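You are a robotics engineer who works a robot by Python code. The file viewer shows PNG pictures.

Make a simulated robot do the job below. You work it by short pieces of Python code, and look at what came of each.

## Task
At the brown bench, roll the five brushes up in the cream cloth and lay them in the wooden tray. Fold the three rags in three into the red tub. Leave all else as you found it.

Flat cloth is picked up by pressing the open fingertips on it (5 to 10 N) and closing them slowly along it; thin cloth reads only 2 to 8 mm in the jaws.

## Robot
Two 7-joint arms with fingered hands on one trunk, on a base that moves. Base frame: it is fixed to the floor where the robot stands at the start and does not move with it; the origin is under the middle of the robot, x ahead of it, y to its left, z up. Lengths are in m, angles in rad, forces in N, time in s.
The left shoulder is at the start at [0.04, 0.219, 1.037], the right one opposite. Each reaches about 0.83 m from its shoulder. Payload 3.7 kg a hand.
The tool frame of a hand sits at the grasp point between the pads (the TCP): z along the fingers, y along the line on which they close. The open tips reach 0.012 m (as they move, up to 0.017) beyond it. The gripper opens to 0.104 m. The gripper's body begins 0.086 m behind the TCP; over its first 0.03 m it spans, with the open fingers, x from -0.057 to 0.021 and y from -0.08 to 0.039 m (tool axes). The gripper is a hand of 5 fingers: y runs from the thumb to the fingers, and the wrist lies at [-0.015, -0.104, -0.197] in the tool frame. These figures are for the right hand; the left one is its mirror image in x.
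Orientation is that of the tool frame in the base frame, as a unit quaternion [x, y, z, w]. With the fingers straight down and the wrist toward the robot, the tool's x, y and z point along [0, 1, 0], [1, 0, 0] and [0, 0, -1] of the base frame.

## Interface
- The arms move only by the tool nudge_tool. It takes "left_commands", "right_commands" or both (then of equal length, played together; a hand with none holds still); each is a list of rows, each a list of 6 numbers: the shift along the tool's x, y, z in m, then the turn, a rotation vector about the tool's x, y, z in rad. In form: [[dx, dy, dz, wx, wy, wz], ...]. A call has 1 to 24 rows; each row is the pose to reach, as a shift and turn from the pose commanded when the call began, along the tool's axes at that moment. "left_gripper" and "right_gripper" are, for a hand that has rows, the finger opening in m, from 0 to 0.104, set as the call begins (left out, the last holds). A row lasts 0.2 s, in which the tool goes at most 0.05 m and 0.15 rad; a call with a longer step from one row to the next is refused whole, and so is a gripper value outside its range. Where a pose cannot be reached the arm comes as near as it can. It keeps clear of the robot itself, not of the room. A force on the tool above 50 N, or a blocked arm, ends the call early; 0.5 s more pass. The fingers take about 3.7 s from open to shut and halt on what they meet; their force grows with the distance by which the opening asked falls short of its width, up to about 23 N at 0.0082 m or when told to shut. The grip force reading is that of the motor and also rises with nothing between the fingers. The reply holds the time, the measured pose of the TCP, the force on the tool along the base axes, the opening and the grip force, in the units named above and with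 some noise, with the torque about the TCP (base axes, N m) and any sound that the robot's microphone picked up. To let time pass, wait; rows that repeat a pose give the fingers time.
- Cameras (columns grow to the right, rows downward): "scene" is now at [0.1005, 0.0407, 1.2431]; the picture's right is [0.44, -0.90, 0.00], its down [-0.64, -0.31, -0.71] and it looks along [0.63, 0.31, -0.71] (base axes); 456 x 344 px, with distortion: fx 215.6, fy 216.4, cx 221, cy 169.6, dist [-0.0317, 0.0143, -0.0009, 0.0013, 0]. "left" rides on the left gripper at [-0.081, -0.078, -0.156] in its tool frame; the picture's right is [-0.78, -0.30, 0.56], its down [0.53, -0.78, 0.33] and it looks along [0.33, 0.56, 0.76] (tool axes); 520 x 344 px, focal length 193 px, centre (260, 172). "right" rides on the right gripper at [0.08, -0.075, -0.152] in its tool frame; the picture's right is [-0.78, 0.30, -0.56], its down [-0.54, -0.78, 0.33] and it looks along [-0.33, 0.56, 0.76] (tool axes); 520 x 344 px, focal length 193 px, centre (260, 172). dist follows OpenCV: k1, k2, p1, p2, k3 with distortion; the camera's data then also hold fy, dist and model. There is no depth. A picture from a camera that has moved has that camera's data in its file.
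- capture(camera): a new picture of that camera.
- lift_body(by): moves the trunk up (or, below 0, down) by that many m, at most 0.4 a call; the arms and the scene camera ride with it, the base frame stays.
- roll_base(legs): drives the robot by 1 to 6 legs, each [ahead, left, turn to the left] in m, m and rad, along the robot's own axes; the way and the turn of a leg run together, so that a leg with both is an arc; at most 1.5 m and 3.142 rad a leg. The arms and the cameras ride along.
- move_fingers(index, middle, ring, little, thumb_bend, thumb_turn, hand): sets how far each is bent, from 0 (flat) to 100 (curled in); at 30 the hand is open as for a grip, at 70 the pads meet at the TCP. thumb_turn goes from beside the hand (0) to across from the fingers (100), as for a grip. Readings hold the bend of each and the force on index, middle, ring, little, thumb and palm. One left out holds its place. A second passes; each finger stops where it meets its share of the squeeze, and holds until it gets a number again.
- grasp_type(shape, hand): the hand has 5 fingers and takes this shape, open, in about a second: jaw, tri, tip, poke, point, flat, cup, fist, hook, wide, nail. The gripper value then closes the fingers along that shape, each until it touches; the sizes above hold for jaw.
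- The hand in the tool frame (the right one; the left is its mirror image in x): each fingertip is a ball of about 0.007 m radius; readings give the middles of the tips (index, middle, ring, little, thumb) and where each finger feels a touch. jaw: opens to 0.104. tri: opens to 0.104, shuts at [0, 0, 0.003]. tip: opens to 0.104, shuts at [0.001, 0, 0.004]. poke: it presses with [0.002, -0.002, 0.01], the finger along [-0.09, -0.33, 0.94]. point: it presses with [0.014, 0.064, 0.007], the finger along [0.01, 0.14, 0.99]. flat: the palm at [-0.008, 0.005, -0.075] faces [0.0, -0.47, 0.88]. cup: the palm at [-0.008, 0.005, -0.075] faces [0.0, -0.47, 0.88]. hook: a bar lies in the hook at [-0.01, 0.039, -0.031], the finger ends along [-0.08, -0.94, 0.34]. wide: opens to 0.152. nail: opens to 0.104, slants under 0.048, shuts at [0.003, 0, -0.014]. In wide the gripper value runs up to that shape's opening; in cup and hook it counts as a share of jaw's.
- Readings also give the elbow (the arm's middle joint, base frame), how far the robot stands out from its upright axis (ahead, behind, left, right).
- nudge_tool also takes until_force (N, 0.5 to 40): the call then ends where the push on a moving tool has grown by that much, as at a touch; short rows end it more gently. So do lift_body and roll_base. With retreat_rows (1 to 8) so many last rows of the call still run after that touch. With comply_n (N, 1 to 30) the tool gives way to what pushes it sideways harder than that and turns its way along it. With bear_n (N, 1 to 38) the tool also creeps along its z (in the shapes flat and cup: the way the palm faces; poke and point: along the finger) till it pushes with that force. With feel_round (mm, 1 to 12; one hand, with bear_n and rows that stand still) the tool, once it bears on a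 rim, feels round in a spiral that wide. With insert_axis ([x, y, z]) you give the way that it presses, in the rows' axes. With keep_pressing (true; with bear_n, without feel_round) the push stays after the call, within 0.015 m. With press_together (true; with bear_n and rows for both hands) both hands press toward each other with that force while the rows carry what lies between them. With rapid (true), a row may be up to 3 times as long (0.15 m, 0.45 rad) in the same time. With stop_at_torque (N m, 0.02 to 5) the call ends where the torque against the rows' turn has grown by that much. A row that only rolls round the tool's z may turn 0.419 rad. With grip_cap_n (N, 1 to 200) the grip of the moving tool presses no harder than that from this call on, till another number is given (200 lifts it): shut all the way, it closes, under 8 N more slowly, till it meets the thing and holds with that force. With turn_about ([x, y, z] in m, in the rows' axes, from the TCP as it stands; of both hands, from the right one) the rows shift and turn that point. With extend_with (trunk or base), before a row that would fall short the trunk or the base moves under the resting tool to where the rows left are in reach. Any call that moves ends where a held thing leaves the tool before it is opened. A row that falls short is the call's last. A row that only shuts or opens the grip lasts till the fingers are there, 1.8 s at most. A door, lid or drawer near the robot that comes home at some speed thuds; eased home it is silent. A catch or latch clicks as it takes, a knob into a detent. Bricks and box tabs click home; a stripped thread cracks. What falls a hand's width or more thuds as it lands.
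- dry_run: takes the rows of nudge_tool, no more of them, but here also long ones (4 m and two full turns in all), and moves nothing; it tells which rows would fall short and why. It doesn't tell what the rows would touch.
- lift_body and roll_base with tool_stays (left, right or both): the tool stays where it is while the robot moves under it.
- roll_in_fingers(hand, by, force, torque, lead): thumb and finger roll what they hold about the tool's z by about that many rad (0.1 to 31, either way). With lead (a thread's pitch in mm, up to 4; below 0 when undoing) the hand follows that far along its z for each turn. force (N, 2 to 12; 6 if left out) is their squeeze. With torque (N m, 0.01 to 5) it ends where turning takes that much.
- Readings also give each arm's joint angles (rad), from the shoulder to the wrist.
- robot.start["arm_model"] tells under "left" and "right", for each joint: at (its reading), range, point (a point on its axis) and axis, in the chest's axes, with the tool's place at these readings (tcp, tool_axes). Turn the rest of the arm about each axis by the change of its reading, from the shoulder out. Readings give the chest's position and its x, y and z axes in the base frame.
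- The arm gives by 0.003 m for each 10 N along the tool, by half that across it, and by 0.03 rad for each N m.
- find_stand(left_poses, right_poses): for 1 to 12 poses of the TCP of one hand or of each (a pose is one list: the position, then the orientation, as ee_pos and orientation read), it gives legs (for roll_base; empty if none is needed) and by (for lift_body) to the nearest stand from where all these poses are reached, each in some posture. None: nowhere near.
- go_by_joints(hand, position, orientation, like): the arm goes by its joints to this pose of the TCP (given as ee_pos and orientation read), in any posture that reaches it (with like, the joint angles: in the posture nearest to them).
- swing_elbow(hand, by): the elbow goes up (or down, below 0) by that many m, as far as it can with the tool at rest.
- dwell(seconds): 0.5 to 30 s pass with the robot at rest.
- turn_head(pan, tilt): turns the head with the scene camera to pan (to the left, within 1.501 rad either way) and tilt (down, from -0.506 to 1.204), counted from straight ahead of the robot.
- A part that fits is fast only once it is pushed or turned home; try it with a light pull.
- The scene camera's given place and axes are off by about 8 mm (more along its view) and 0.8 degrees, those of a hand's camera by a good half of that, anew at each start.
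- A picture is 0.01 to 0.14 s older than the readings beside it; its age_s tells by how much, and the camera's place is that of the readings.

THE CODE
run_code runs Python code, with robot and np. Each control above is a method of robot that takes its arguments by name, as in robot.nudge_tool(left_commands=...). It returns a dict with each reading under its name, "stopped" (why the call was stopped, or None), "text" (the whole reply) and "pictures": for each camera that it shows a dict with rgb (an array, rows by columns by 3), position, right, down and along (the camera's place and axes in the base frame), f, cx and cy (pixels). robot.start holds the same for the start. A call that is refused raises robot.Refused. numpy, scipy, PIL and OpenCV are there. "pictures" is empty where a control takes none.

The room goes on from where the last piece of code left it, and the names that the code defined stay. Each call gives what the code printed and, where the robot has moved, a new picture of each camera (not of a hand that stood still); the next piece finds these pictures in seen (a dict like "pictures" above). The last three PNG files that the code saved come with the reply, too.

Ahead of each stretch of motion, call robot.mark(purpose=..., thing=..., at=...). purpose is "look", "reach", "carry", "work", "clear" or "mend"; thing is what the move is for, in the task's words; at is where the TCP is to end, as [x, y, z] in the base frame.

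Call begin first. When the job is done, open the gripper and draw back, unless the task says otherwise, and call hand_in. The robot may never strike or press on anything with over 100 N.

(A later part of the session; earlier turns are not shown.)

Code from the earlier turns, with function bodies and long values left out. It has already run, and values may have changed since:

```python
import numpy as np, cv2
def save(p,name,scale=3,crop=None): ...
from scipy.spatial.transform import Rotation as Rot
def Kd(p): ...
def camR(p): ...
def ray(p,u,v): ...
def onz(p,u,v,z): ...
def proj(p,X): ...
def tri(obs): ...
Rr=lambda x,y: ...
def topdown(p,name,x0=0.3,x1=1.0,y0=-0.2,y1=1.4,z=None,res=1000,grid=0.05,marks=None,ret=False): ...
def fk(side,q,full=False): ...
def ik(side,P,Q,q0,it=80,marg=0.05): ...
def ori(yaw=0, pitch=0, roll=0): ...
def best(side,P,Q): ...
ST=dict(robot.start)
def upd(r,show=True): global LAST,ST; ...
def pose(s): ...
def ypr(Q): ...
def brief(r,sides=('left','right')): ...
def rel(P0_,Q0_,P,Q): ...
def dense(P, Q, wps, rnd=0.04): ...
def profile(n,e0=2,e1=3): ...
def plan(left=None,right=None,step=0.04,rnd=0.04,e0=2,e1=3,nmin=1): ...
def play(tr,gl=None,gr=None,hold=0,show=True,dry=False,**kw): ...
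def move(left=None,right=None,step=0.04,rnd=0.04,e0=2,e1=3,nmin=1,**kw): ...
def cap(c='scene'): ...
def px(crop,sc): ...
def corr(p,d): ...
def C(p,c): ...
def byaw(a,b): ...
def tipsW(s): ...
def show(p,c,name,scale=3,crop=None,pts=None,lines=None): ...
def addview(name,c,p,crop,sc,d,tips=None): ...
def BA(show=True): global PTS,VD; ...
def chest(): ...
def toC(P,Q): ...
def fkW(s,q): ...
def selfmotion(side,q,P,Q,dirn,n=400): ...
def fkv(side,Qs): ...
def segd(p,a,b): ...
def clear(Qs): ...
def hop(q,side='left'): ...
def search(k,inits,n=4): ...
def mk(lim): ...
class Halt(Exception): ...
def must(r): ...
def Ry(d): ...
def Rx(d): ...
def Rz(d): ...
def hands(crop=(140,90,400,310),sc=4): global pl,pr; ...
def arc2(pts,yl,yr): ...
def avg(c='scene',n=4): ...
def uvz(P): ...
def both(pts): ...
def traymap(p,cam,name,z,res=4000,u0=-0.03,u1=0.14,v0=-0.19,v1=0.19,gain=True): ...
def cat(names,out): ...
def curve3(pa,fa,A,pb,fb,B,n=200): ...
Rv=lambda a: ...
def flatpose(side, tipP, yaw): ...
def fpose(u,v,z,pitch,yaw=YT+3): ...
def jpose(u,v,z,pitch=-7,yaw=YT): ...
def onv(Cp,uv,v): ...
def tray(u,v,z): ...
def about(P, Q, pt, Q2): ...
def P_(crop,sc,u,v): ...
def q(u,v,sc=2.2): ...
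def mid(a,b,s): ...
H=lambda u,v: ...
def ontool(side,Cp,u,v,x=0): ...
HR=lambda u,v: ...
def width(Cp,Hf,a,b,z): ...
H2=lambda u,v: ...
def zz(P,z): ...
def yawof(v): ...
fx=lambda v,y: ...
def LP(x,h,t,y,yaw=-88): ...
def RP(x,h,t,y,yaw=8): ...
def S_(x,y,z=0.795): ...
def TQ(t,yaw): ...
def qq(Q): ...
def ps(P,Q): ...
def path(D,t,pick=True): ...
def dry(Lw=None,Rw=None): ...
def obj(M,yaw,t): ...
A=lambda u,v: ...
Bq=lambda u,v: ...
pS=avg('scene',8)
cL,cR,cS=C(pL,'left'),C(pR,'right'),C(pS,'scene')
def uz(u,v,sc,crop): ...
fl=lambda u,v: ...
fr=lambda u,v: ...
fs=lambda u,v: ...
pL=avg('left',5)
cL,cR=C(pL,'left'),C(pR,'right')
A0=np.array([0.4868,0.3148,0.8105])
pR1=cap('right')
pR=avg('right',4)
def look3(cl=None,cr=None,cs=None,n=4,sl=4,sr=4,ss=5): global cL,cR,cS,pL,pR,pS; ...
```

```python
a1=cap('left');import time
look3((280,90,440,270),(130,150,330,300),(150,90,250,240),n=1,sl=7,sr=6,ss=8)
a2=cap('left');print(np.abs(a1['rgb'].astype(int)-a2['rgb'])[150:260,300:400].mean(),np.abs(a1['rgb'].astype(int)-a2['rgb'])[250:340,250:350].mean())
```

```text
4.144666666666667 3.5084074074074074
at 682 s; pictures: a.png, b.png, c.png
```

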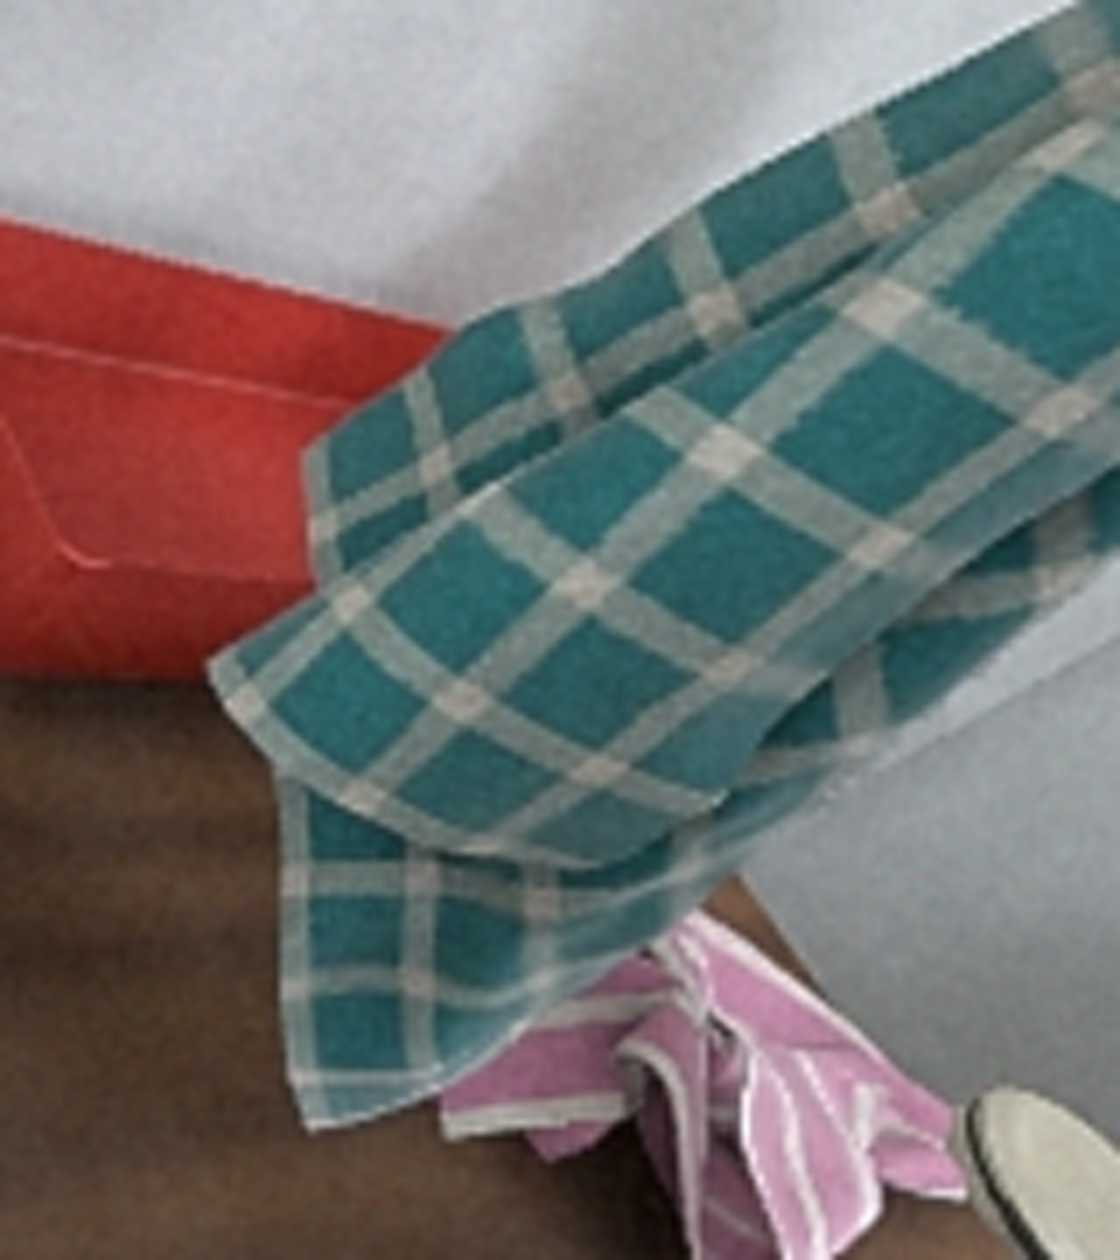

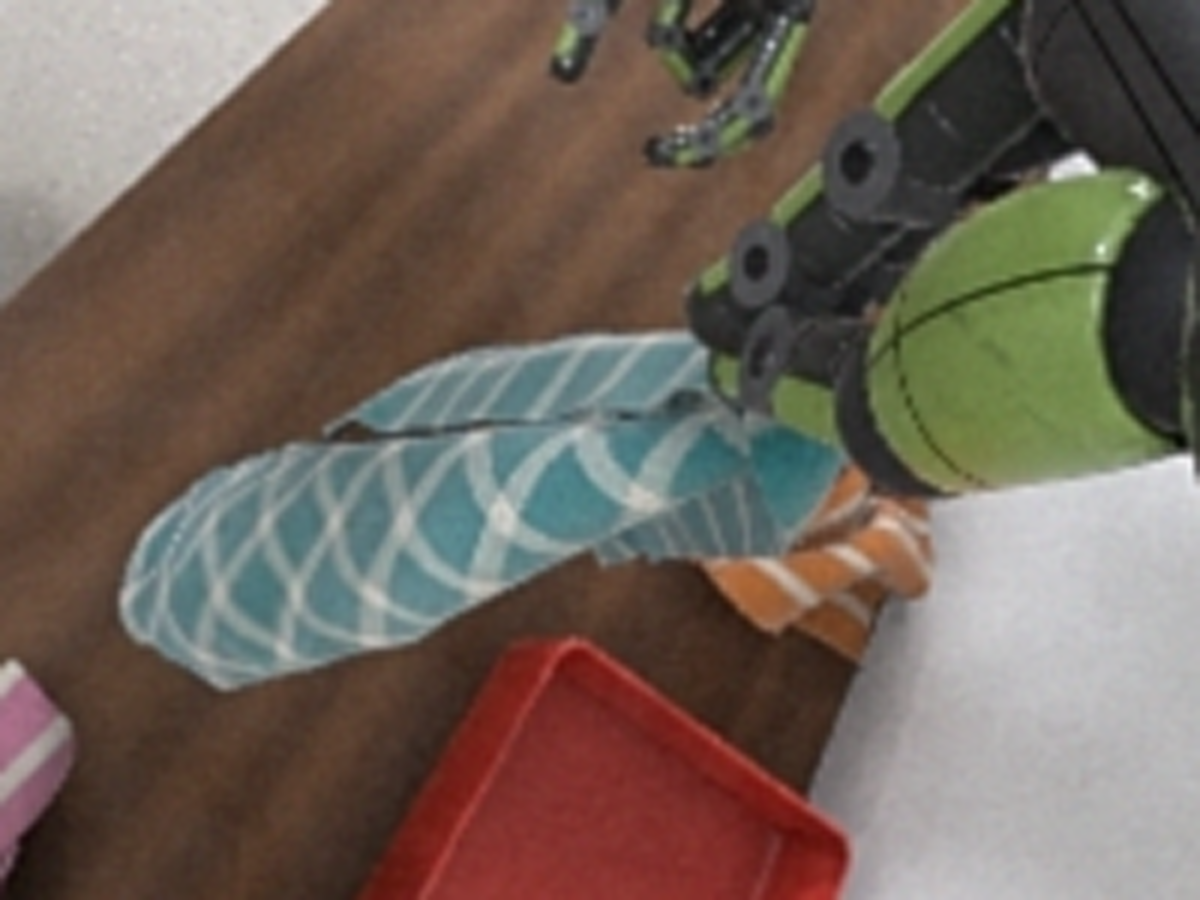

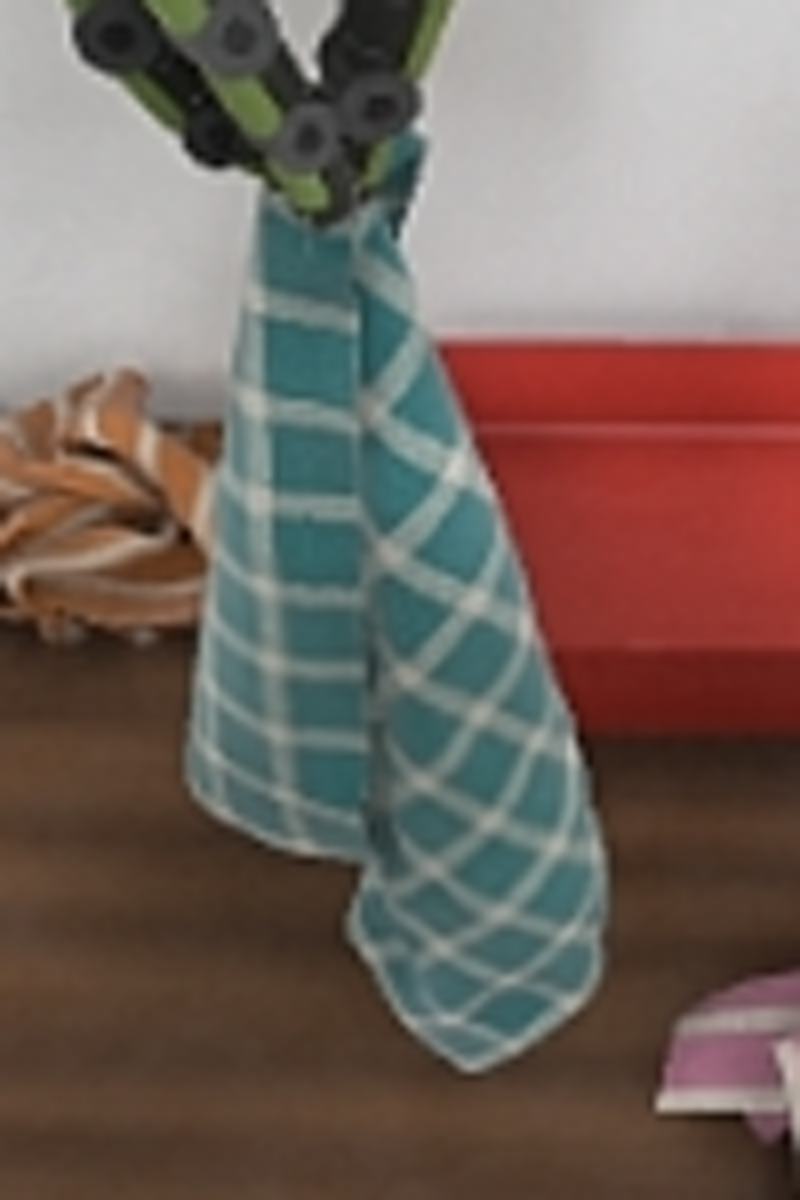

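```python
fl=lambda u,v:(cL,*uz(u,v,7,(280,90)));fr=lambda u,v:(cR,*uz(u,v,6,(130,150)));fs=lambda u,v:(cS,*uz(u,v,8,(150,90)))
print('C',tri([fl(310,1130),fs(473,1073)]))
print('B',tri([fl(600,865),fs(365,860)]),tri([fl(600,865),fr(325,435)]))
print('B11',tri([fl(595,775),fs(285,795)]),'B21',tri([fl(735,665),fs(278,735)]),'B31',tri([fl(880,548),fs(272,668)]))
print('Bh1',tri([fl(715,803),fs(365,812)]),'Bw1',tri([fl(490,850),fs(290,845)]),'Bw2',tri([fl(360,800),fs(212,810)]))
print('D',tri([fl(303,458),fr(600,565)]),tri([fl(303,458),fr(650,560)]))
print('left fold',tri([fl(210,660),fs(190,770)]))
print(cL['position'],cR['position'],cS['position'])
print(ST["right joints allow a turn about the tool's z of"])
pR=avg('right',8);show(pR,'right','b.png',12,(200,190,290,260))
```

```text
C (array([0.5025, 0.2627, 0.7969]), [0.0004, 0.0004])
B (array([0.5135, 0.2908, 0.9249]), [0.0003, 0.0003]) (array([0.5132, 0.2829, 0.9201]), [0.0018, 0.0018])
B11 (array([0.5218, 0.3132, 0.9468]), [0.0008, 0.0008]) B21 (array([0.5234, 0.3114, 0.9771]), [0.0, 0.0]) B31 (array([0.526 , 0.3097, 1.0049]), [0.0001, 0.0001])
Bh1 (array([0.5133, 0.2886, 0.9504]), [0.0014, 0.0014]) Bw1 (array([0.5207, 0.3148, 0.9211]), [0.0005, 0.0005]) Bw2 (array([0.5339, 0.3407, 0.9197]), [0.0005, 0.0005])
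D (array([0.6185, 0.3026, 0.9255]), [0.0019, 0.0019]) (array([0.6231, 0.309 , 0.9316]), [0.0067, 0.0067])
left fold (array([0.5638, 0.3535, 0.9104]), [0.0069, 0.0069])
[0.4511 0.5534 1.073 ] [0.4613 0.1803 1.3288] [0.2469 0.2299 1.3779]
[3.316, -1.571]
at 682 s; pictures: b.png
```

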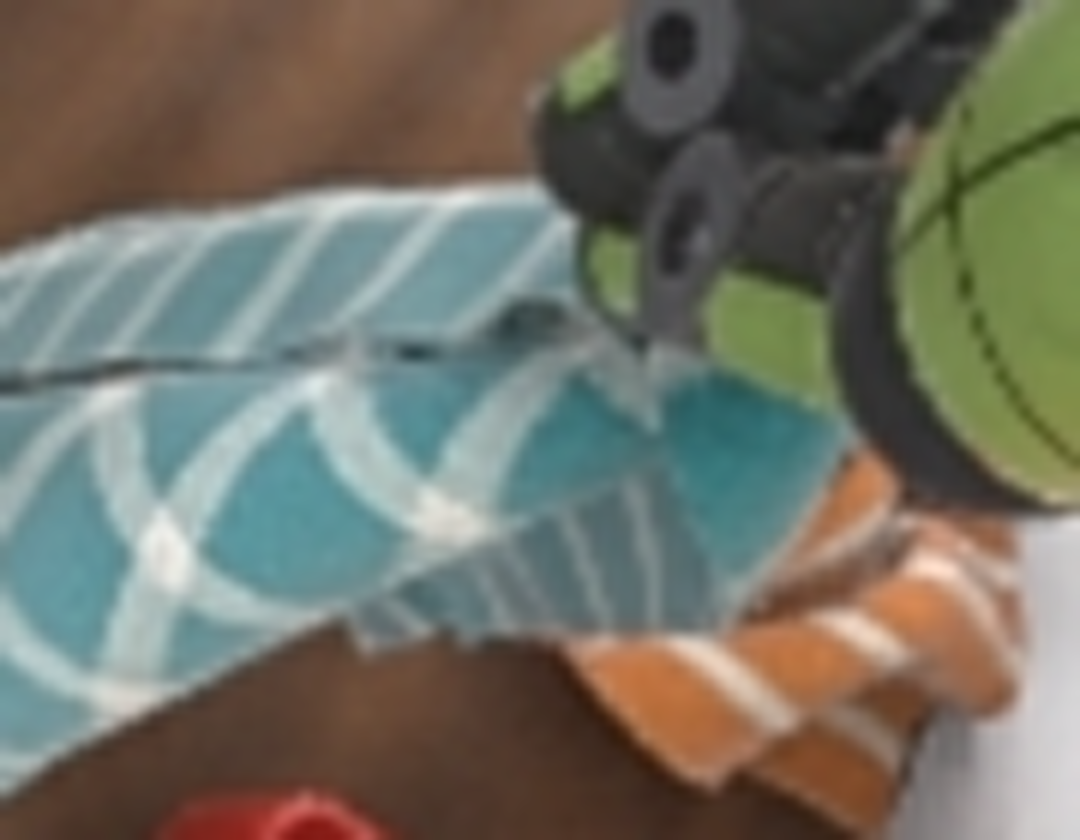

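```python
QL=ori(-35,0,-84)
Dg=np.array([0.532,0.365,0.94])
print(dry(Lw=[(Dg-QL[:,2]*0.09,QL),(Dg,QL),(np.array([0.55,0.47,1.05]),ori(-15,0,-45)),(np.array([0.55,0.50,1.12]),ori(0,0,-10))],Rw=[(np.array([0.529,0.279,1.17]),ori(140)),(np.array([0.529,0.279,1.17]),ori(172)),(np.array([0.54,0.27,1.15]),ori(100)),(np.array([0.54,0.26,1.12]),ori(0))]))
print(QL)
```

```text
every row is in reach
[[ 0.06    0.8192 -0.5704]
 [ 0.0856 -0.5736 -0.8147]
 [-0.9945 -0.     -0.1045]]
at 682 s; pictures: scene
```

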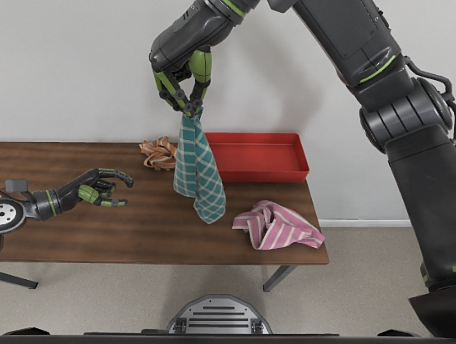

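```python
robot.mark(purpose='reach',thing='teal rag',at=[float(x) for x in Dg])
r=must(move(right=[(np.array([0.529,0.279,1.17]),ori(170))],left=[(Dg-QL[:,2]*0.075,QL)],step=0.035,e0=3,e1=4))
```

```text
t 685.6 stopped: None
  L [0.5749 0.4256 0.9484] [-34.2  -0.8 -84. ] F [-1.7, 0.5, 0.7] w 0.0388 g 0.1 ff [0.1, 0.0, 0.1, 0.0, 0.0, 0.1]
  R [0.5291 0.2789 1.1706] [169.9  -0.    0. ] F [0.5, -0.3, 0.5] w 0.0 g 17.8 ff [0.0, 0.0, 0.0, 0.0, 0.0, 0.0]
at 686 s; pictures: scene, right, left
```

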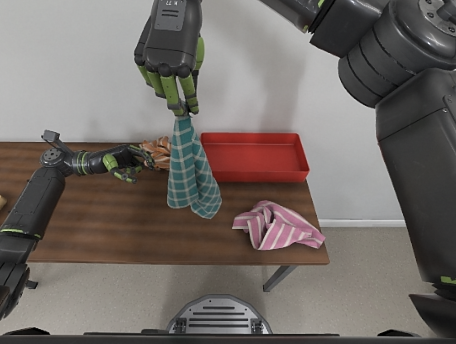

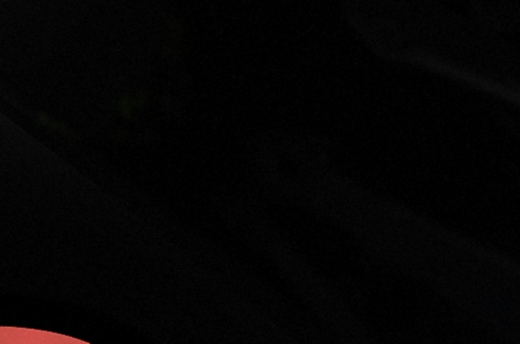

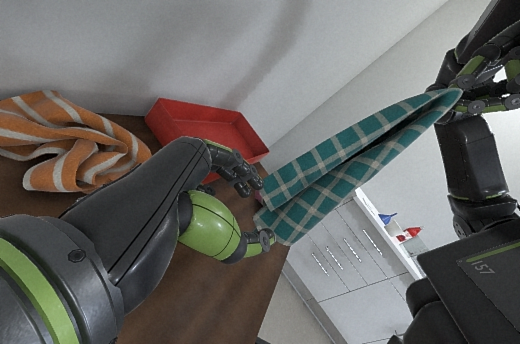

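```python
look3((220,70,440,290),(100,100,330,300),(130,90,260,240),n=2,sl=5,sr=5,ss=8)
```

```text
at 686 s; pictures: a.png, b.png, c.png
```

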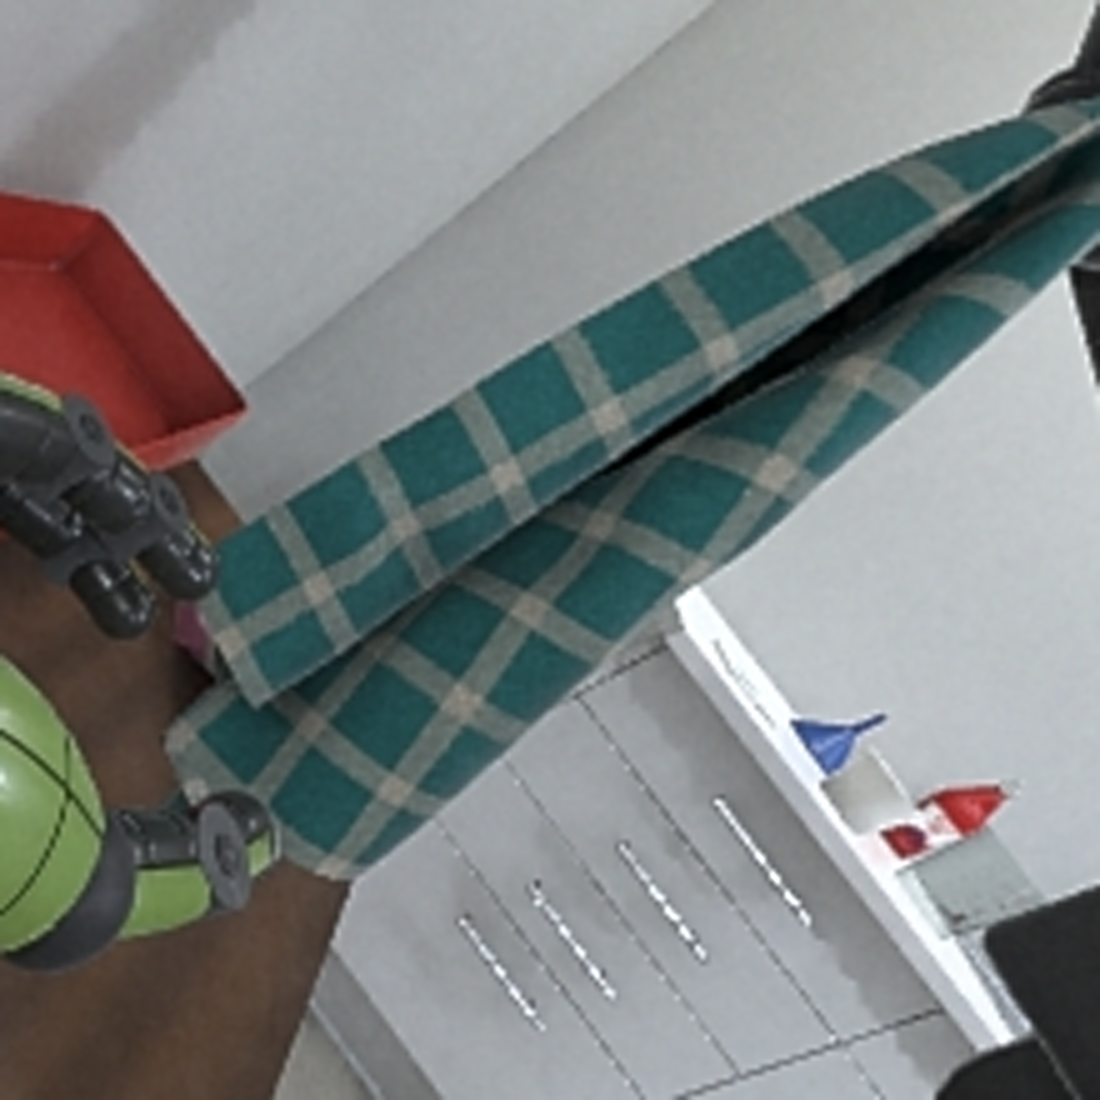

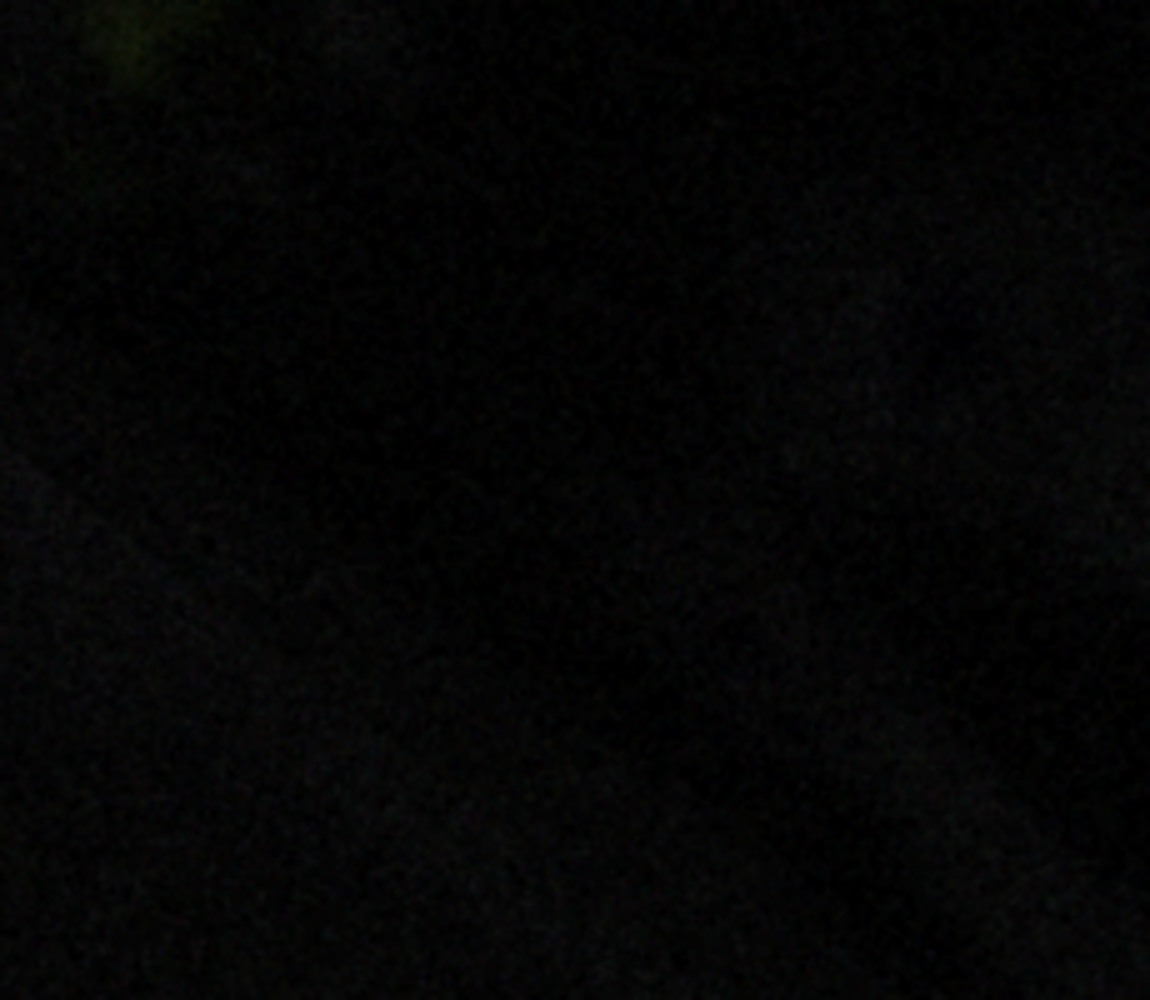

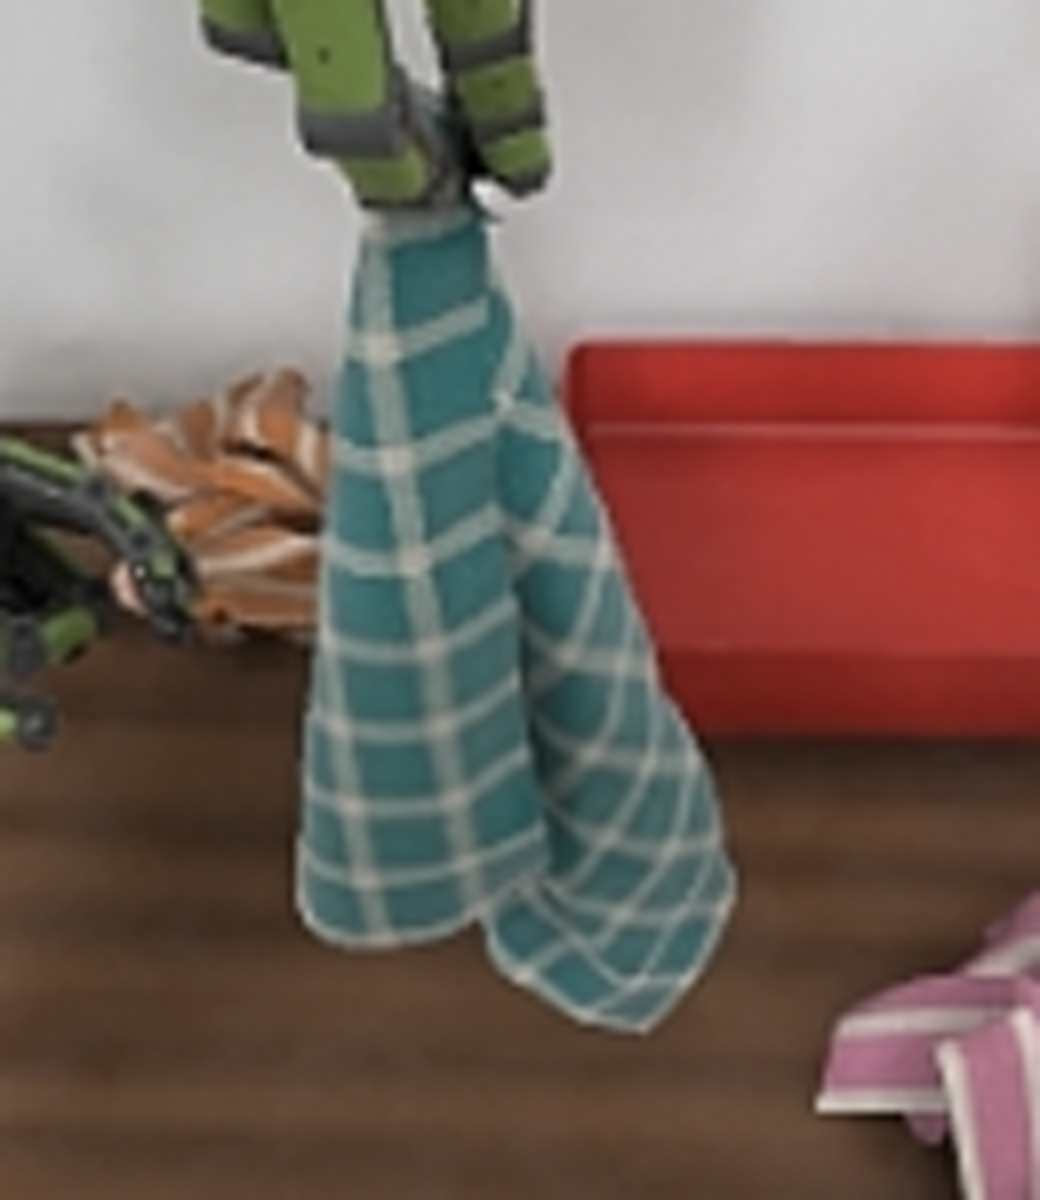

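```python
fl=lambda u,v:(cL,*uz(u,v,5,(220,70)))
from scipy.optimize import least_squares
cr=[(230,640),(315,590),(403,527),(505,478),(608,418),(720,355),(833,288)]
hm=[None,(272,510),(367,450),(463,395),(563,335),(672,272),(785,213)]
def depths(px,z0,per):
    return [onz(*fl(*p),z0+per*k) if p else None for k,p in enumerate(px)]
def fitline(px,per=0.0285):
    ks=[k for k,p in enumerate(px) if p];rs=[ray(*fl(*px[k])) for k in ks]
    def f(x):
        d=np.array([x[3],x[4],1.0]);d/=np.linalg.norm(d);out=[]
        for k,(o,r) in zip(ks,rs):
            X=x[:3]+d*per*k-o;out+=list(np.cross(X,r))
        out+=[0.02*(x[3]-(0.529-x[0])/0.3),0.02*(x[4]-(0.29-x[1])/0.3)]
        return out
    s=least_squares(f,[0.54,0.35,0.925,0,-0.2]);return s.x,np.abs(s.fun).max()
print(fitline(cr));print(fitline(hm))
print(depths(cr[:3],0.923,0.0285),depths(hm[:3],0.926,0.0285))
print(cL['position'],ST['right_joint angles'],ST['right_ft_torque'])
print(onz(*fl(262,705),0.92),onz(*fl(190,570),0.9255))
```

```text
(array([ 0.5716,  0.348 ,  0.9243, -0.1049, -0.1876]), np.float64(0.0020532804272858952))
(array([ 0.5967,  0.3509,  0.9296, -0.1311, -0.2406]), np.float64(0.001892819070571048))
[array([0.5705, 0.345 , 0.923 ]), array([0.5681, 0.3423, 0.9515]), array([0.5678, 0.3367, 0.98  ])] [None, array([0.5923, 0.3391, 0.9545]), array([0.5897, 0.329 , 0.983 ])]
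[0.5922 0.5864 1.0505] [1.847, -0.009, -1.332, 1.045, 2.391, -2.005, -1.587] [0.04, 0.02, -0.04]
[0.5509 0.3476 0.92  ] [0.5929 0.3435 0.9255]
at 686 s; pictures: none, as the robot has not moved
```

```python
QL=ori(-48,0,-84)
Dp=np.array([0.580,0.344,0.941]);Dg=Dp-QL[:,2]*0.003
print(dry(Lw=[(Dg-QL[:,2]*0.04,QL),(Dg,QL)]))
robot.mark(purpose='reach',thing='teal rag',at=[float(x) for x in Dg])
r=must(move(left=[(Dg-QL[:,2]*0.04,QL),(Dg,QL)],step=0.022,e0=2,e1=3))
pL=avg('left',3);show(pL,'left','a.png',7,(190,120,350,280));pS=avg('scene',3);show(pS,'scene','c.png',8,(130,110,250,230))
```

```text
every row is in reach
t 687.5 stopped: None
  L [0.5822 0.3459 0.9407] [-45.9  -2.1 -84. ] F [-1.7, 0.5, 0.7] w 0.0388 g 0.0 ff [0.0, 0.0, 0.0, 0.1, 0.0, 0.1]
at 688 s; pictures: scene, left, a.png, c.png
```

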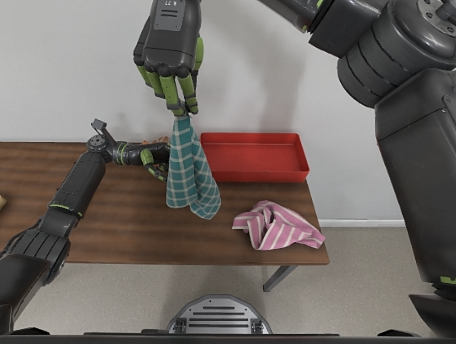

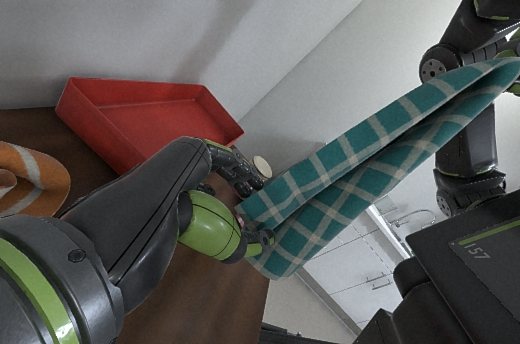

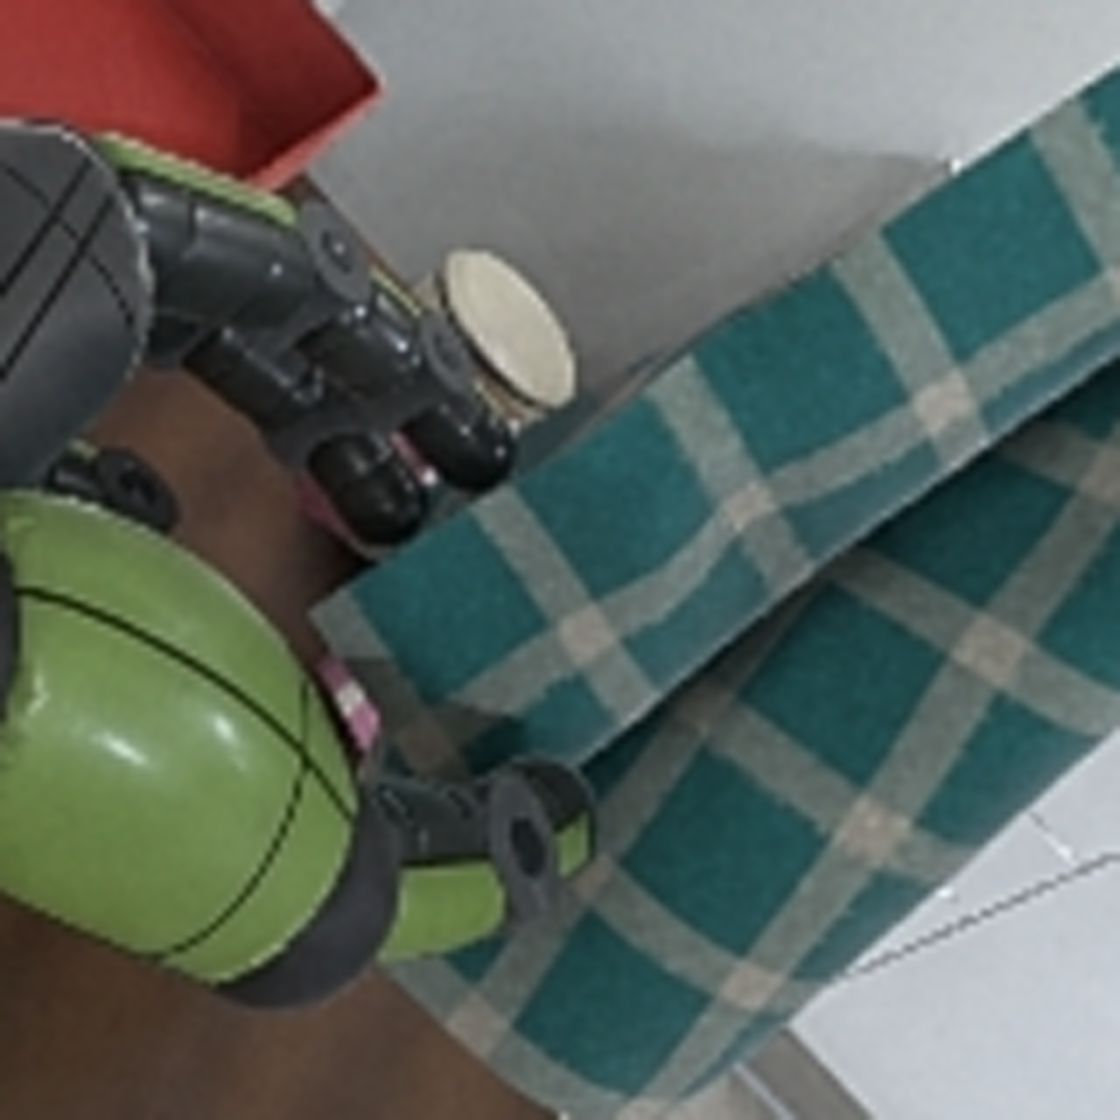

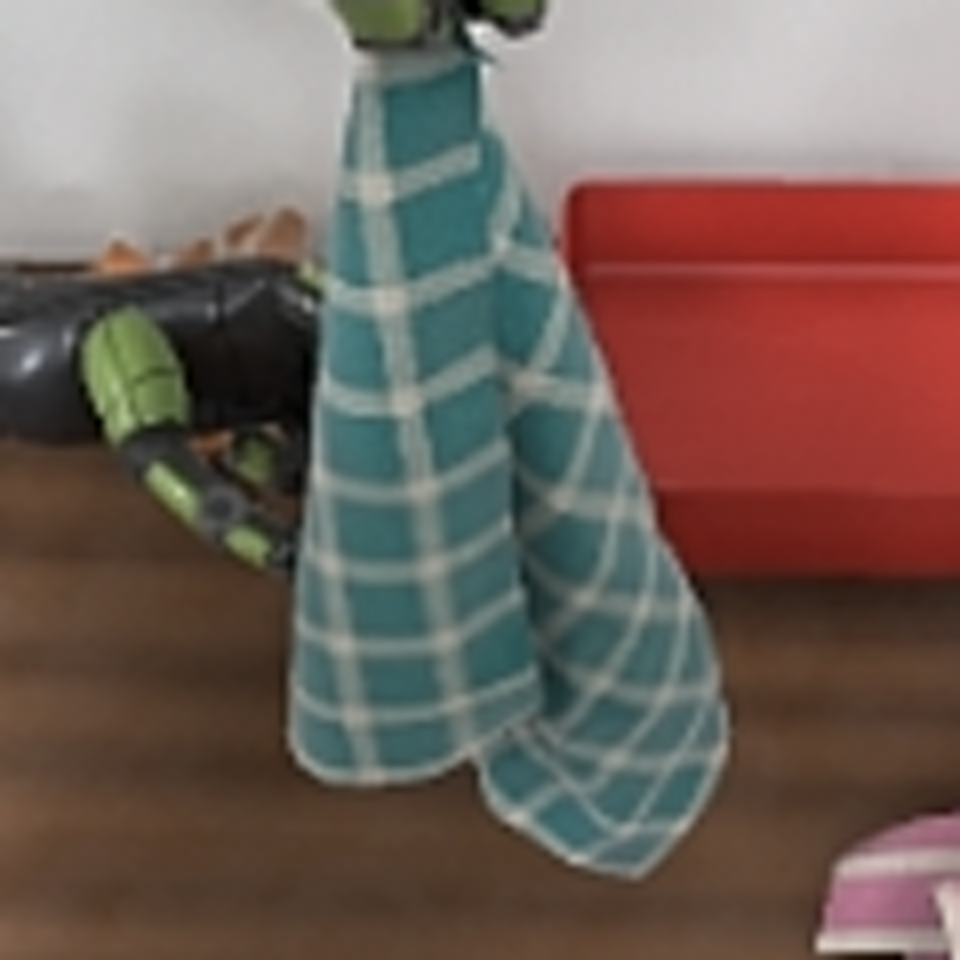

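```python
cL0=cL;cL=C(pL,'left')
f0=lambda u,v:(cL0,*uz(u,v,5,(220,70)));f1=lambda u,v:(cL,*uz(u,v,7,(190,120)))
P,Q=pose('left')
for n,a,b in [('c1',(315,590),(590,637)),('h1',(272,510),(490,500)),('c2',(403,527),(745,505)),('h2',(367,450),(668,372)),('c0',(230,640),(430,738))]:
    X,e=tri([f0(*a),f1(*b)]);print(n,X,e,Q.T@(X-P))
print(ST['left_fingertips'])
```

```text
c1 [0.5676 0.34   0.9512] [0.0007, 0.0007] [-0.012  -0.0055  0.0136]
h1 [0.5922 0.3402 0.9551] [0.0003, 0.0003] [-0.014   0.0109 -0.0051]
c2 [0.5671 0.3299 0.9784] [0.0003, 0.0003] [-0.0398  0.0016  0.0179]
h2 [0.5896 0.332  0.9839] [0.0001, 0.0001] [-0.0434  0.0152 -0.0007]
c0 [0.5703 0.3459 0.9239] [0.0004, 0.0004] [ 0.0158 -0.0079  0.0105]
[[-0.0089, 0.0269, 0.0045], [0.0087, 0.0269, 0.0037], [0.026, -0.0068, -0.0543], [0.0372, -0.0086, -0.0612], [-0.0003, -0.0277, 0.0034]]
at 688 s; pictures: none, as the robot has not moved
```

```python
r=upd(robot.nudge_tool(left_commands=[[0,0,0.001,0,0,0]],left_gripper=0.0,grip_cap_n=18))
pL=avg('left',3);show(pL,'left','a.png',7,(190,120,350,280));print(ST['left_touch'])
print(dry(Lw=[(np.array([0.58,0.43,1.02]),ori(-25,0,-50)),(np.array([0.56,0.47,1.10]),ori(0,0,-10))],Rw=[(np.array([0.54,0.26,1.14]),ori(100)),(np.array([0.56,0.24,1.10]),ori(0))]))
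```

```text
t 690.8 stopped: None
  L [0.5812 0.3456 0.9405] [-45.9  -2.1 -84. ] F [-1.6, 0.5, 1.3] w 0.0 g 18.0 ff [0.0, 0.0, 0.0, 0.0, 0.0, 0.0]
  R [0.5295 0.2792 1.17  ] [169.9  -0.    0. ] F [0.7, 0.1, -0.1] w 0.0 g 17.9 ff [0.1, 0.0, 0.0, 0.1, 0.1, 0.0]
[[-0.0118, 0.0068, -0.0114], None, None, None, None]
every row is in reach
at 692 s; pictures: scene, left, a.png
```

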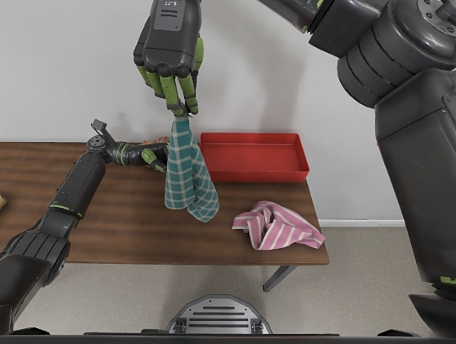

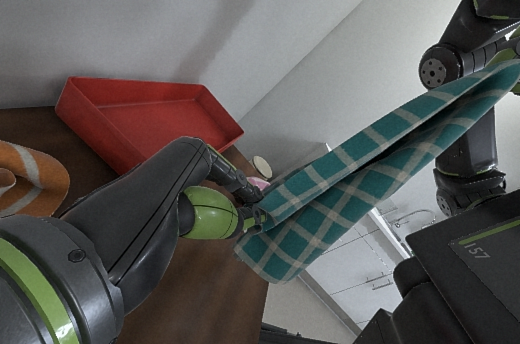

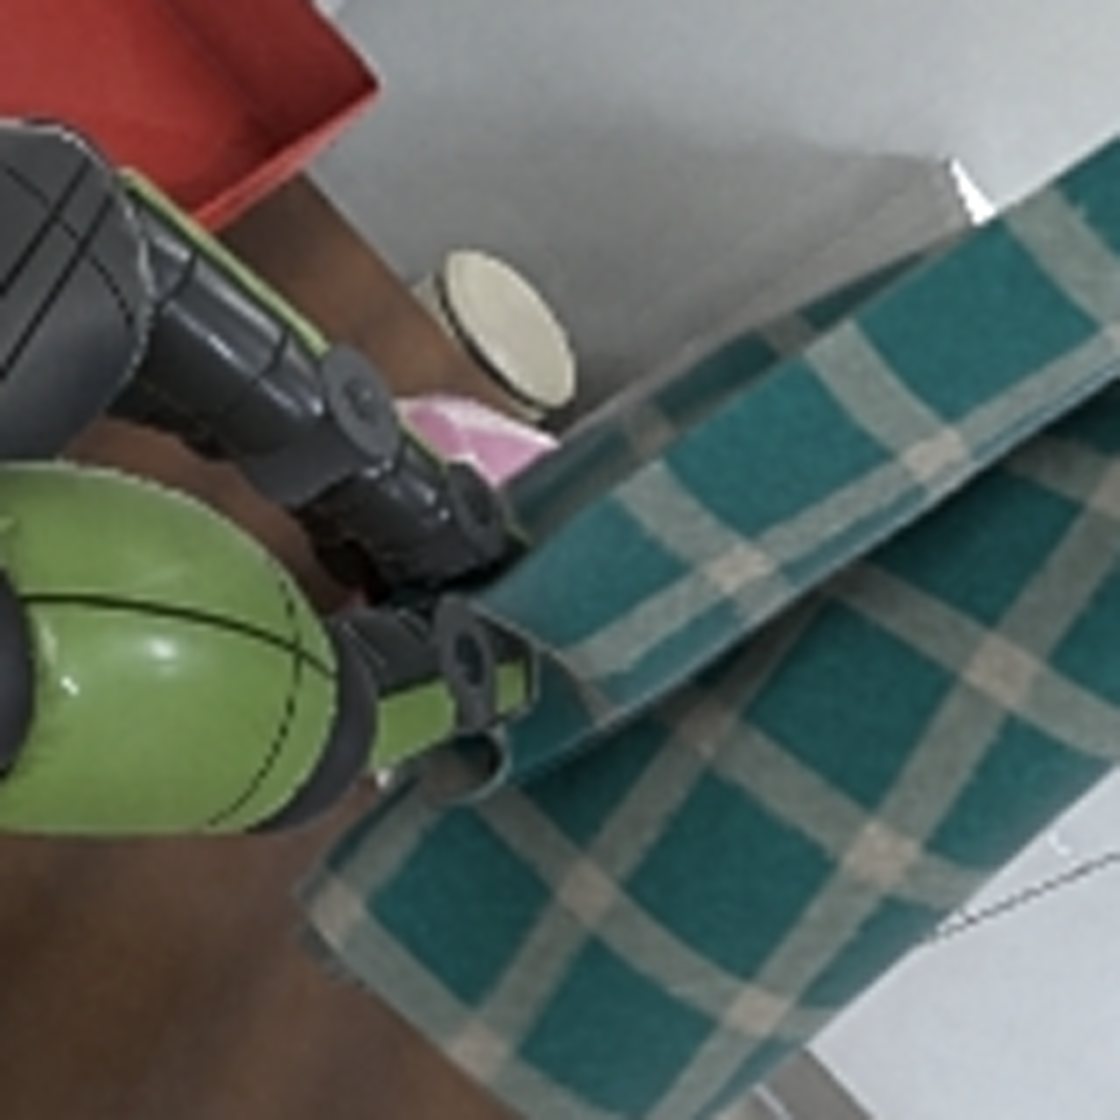

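```python
PL,QL0=pose('left');PR,QR0=pose('right')
from scipy.spatial.transform import Slerp
def slerp(Qa,Qb,f): return Slerp([0,1],Rot.from_matrix([Qa,Qb]))(f).as_matrix()
def arc(PL,PR,PL1,PR1,f,dip=0.008):
    m=(PL+PR)/2*(1-f)+(PL1+PR1)/2*f
    a=PL-PR;b=PL1-PR1;la,lb=np.linalg.norm(a),np.linalg.norm(b);a=a/la;b=b/lb
    om=np.arccos(np.clip(a@b,-1,1));d=(np.sin((1-f)*om)*a+np.sin(f*om)*b)/np.sin(om)
    l=la*(1-f)+lb*f-dip*np.sin(np.pi*f)
    return m+d*l/2,m-d*l/2
PL1=np.array([0.55,0.465,1.09]);PR1=np.array([0.55,0.23,1.09])
n=26;F=profile(n,3,4)[0]
tr={'left':[],'right':[]}
for f in F:
    a,b=arc(PL,PR,PL1,PR1,f)
    tr['left'].append((a,slerp(QL0,ori(-3),f)));tr['right'].append((b,ori(170-165*f)))
play(tr,dry=True)
print(max(np.linalg.norm(Rot.from_matrix(a[1].T@b[1]).as_rotvec()) for a,b in zip(tr['right'],tr['right'][1:])))
robot.mark(purpose='work',thing='teal rag',at=[float(x) for x in PL1])
r=must(play(tr))
```

```text
Traceback (most recent call last):
  File "code245", line 15, in <module>
    tr['left'].append((a,slerp(QL0,ori(-3),f)));tr['right'].append((b,ori(170-165*f)))
                         ~~~~~^^^^^^^^^^^^^^^
  File "code245", line 3, in slerp
    def slerp(Qa,Qb,f): return Slerp([0,1],Rot.from_matrix([Qa,Qb]))(f).as_matrix()
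                               ~~~~~~~~~~~~~~~~~~~~~~~~~~~~~~~~~~~~~^^^
ValueError: Interpolation times must be within the range [0, 1], both inclusive.
at 692 s; pictures: none, as the robot has not moved
```

```python
look3(None,None,(60,40,300,260),n=2,sl=2,sr=2,ss=5)
```

```text
at 698 s; pictures: a.png, b.png, c.png
```

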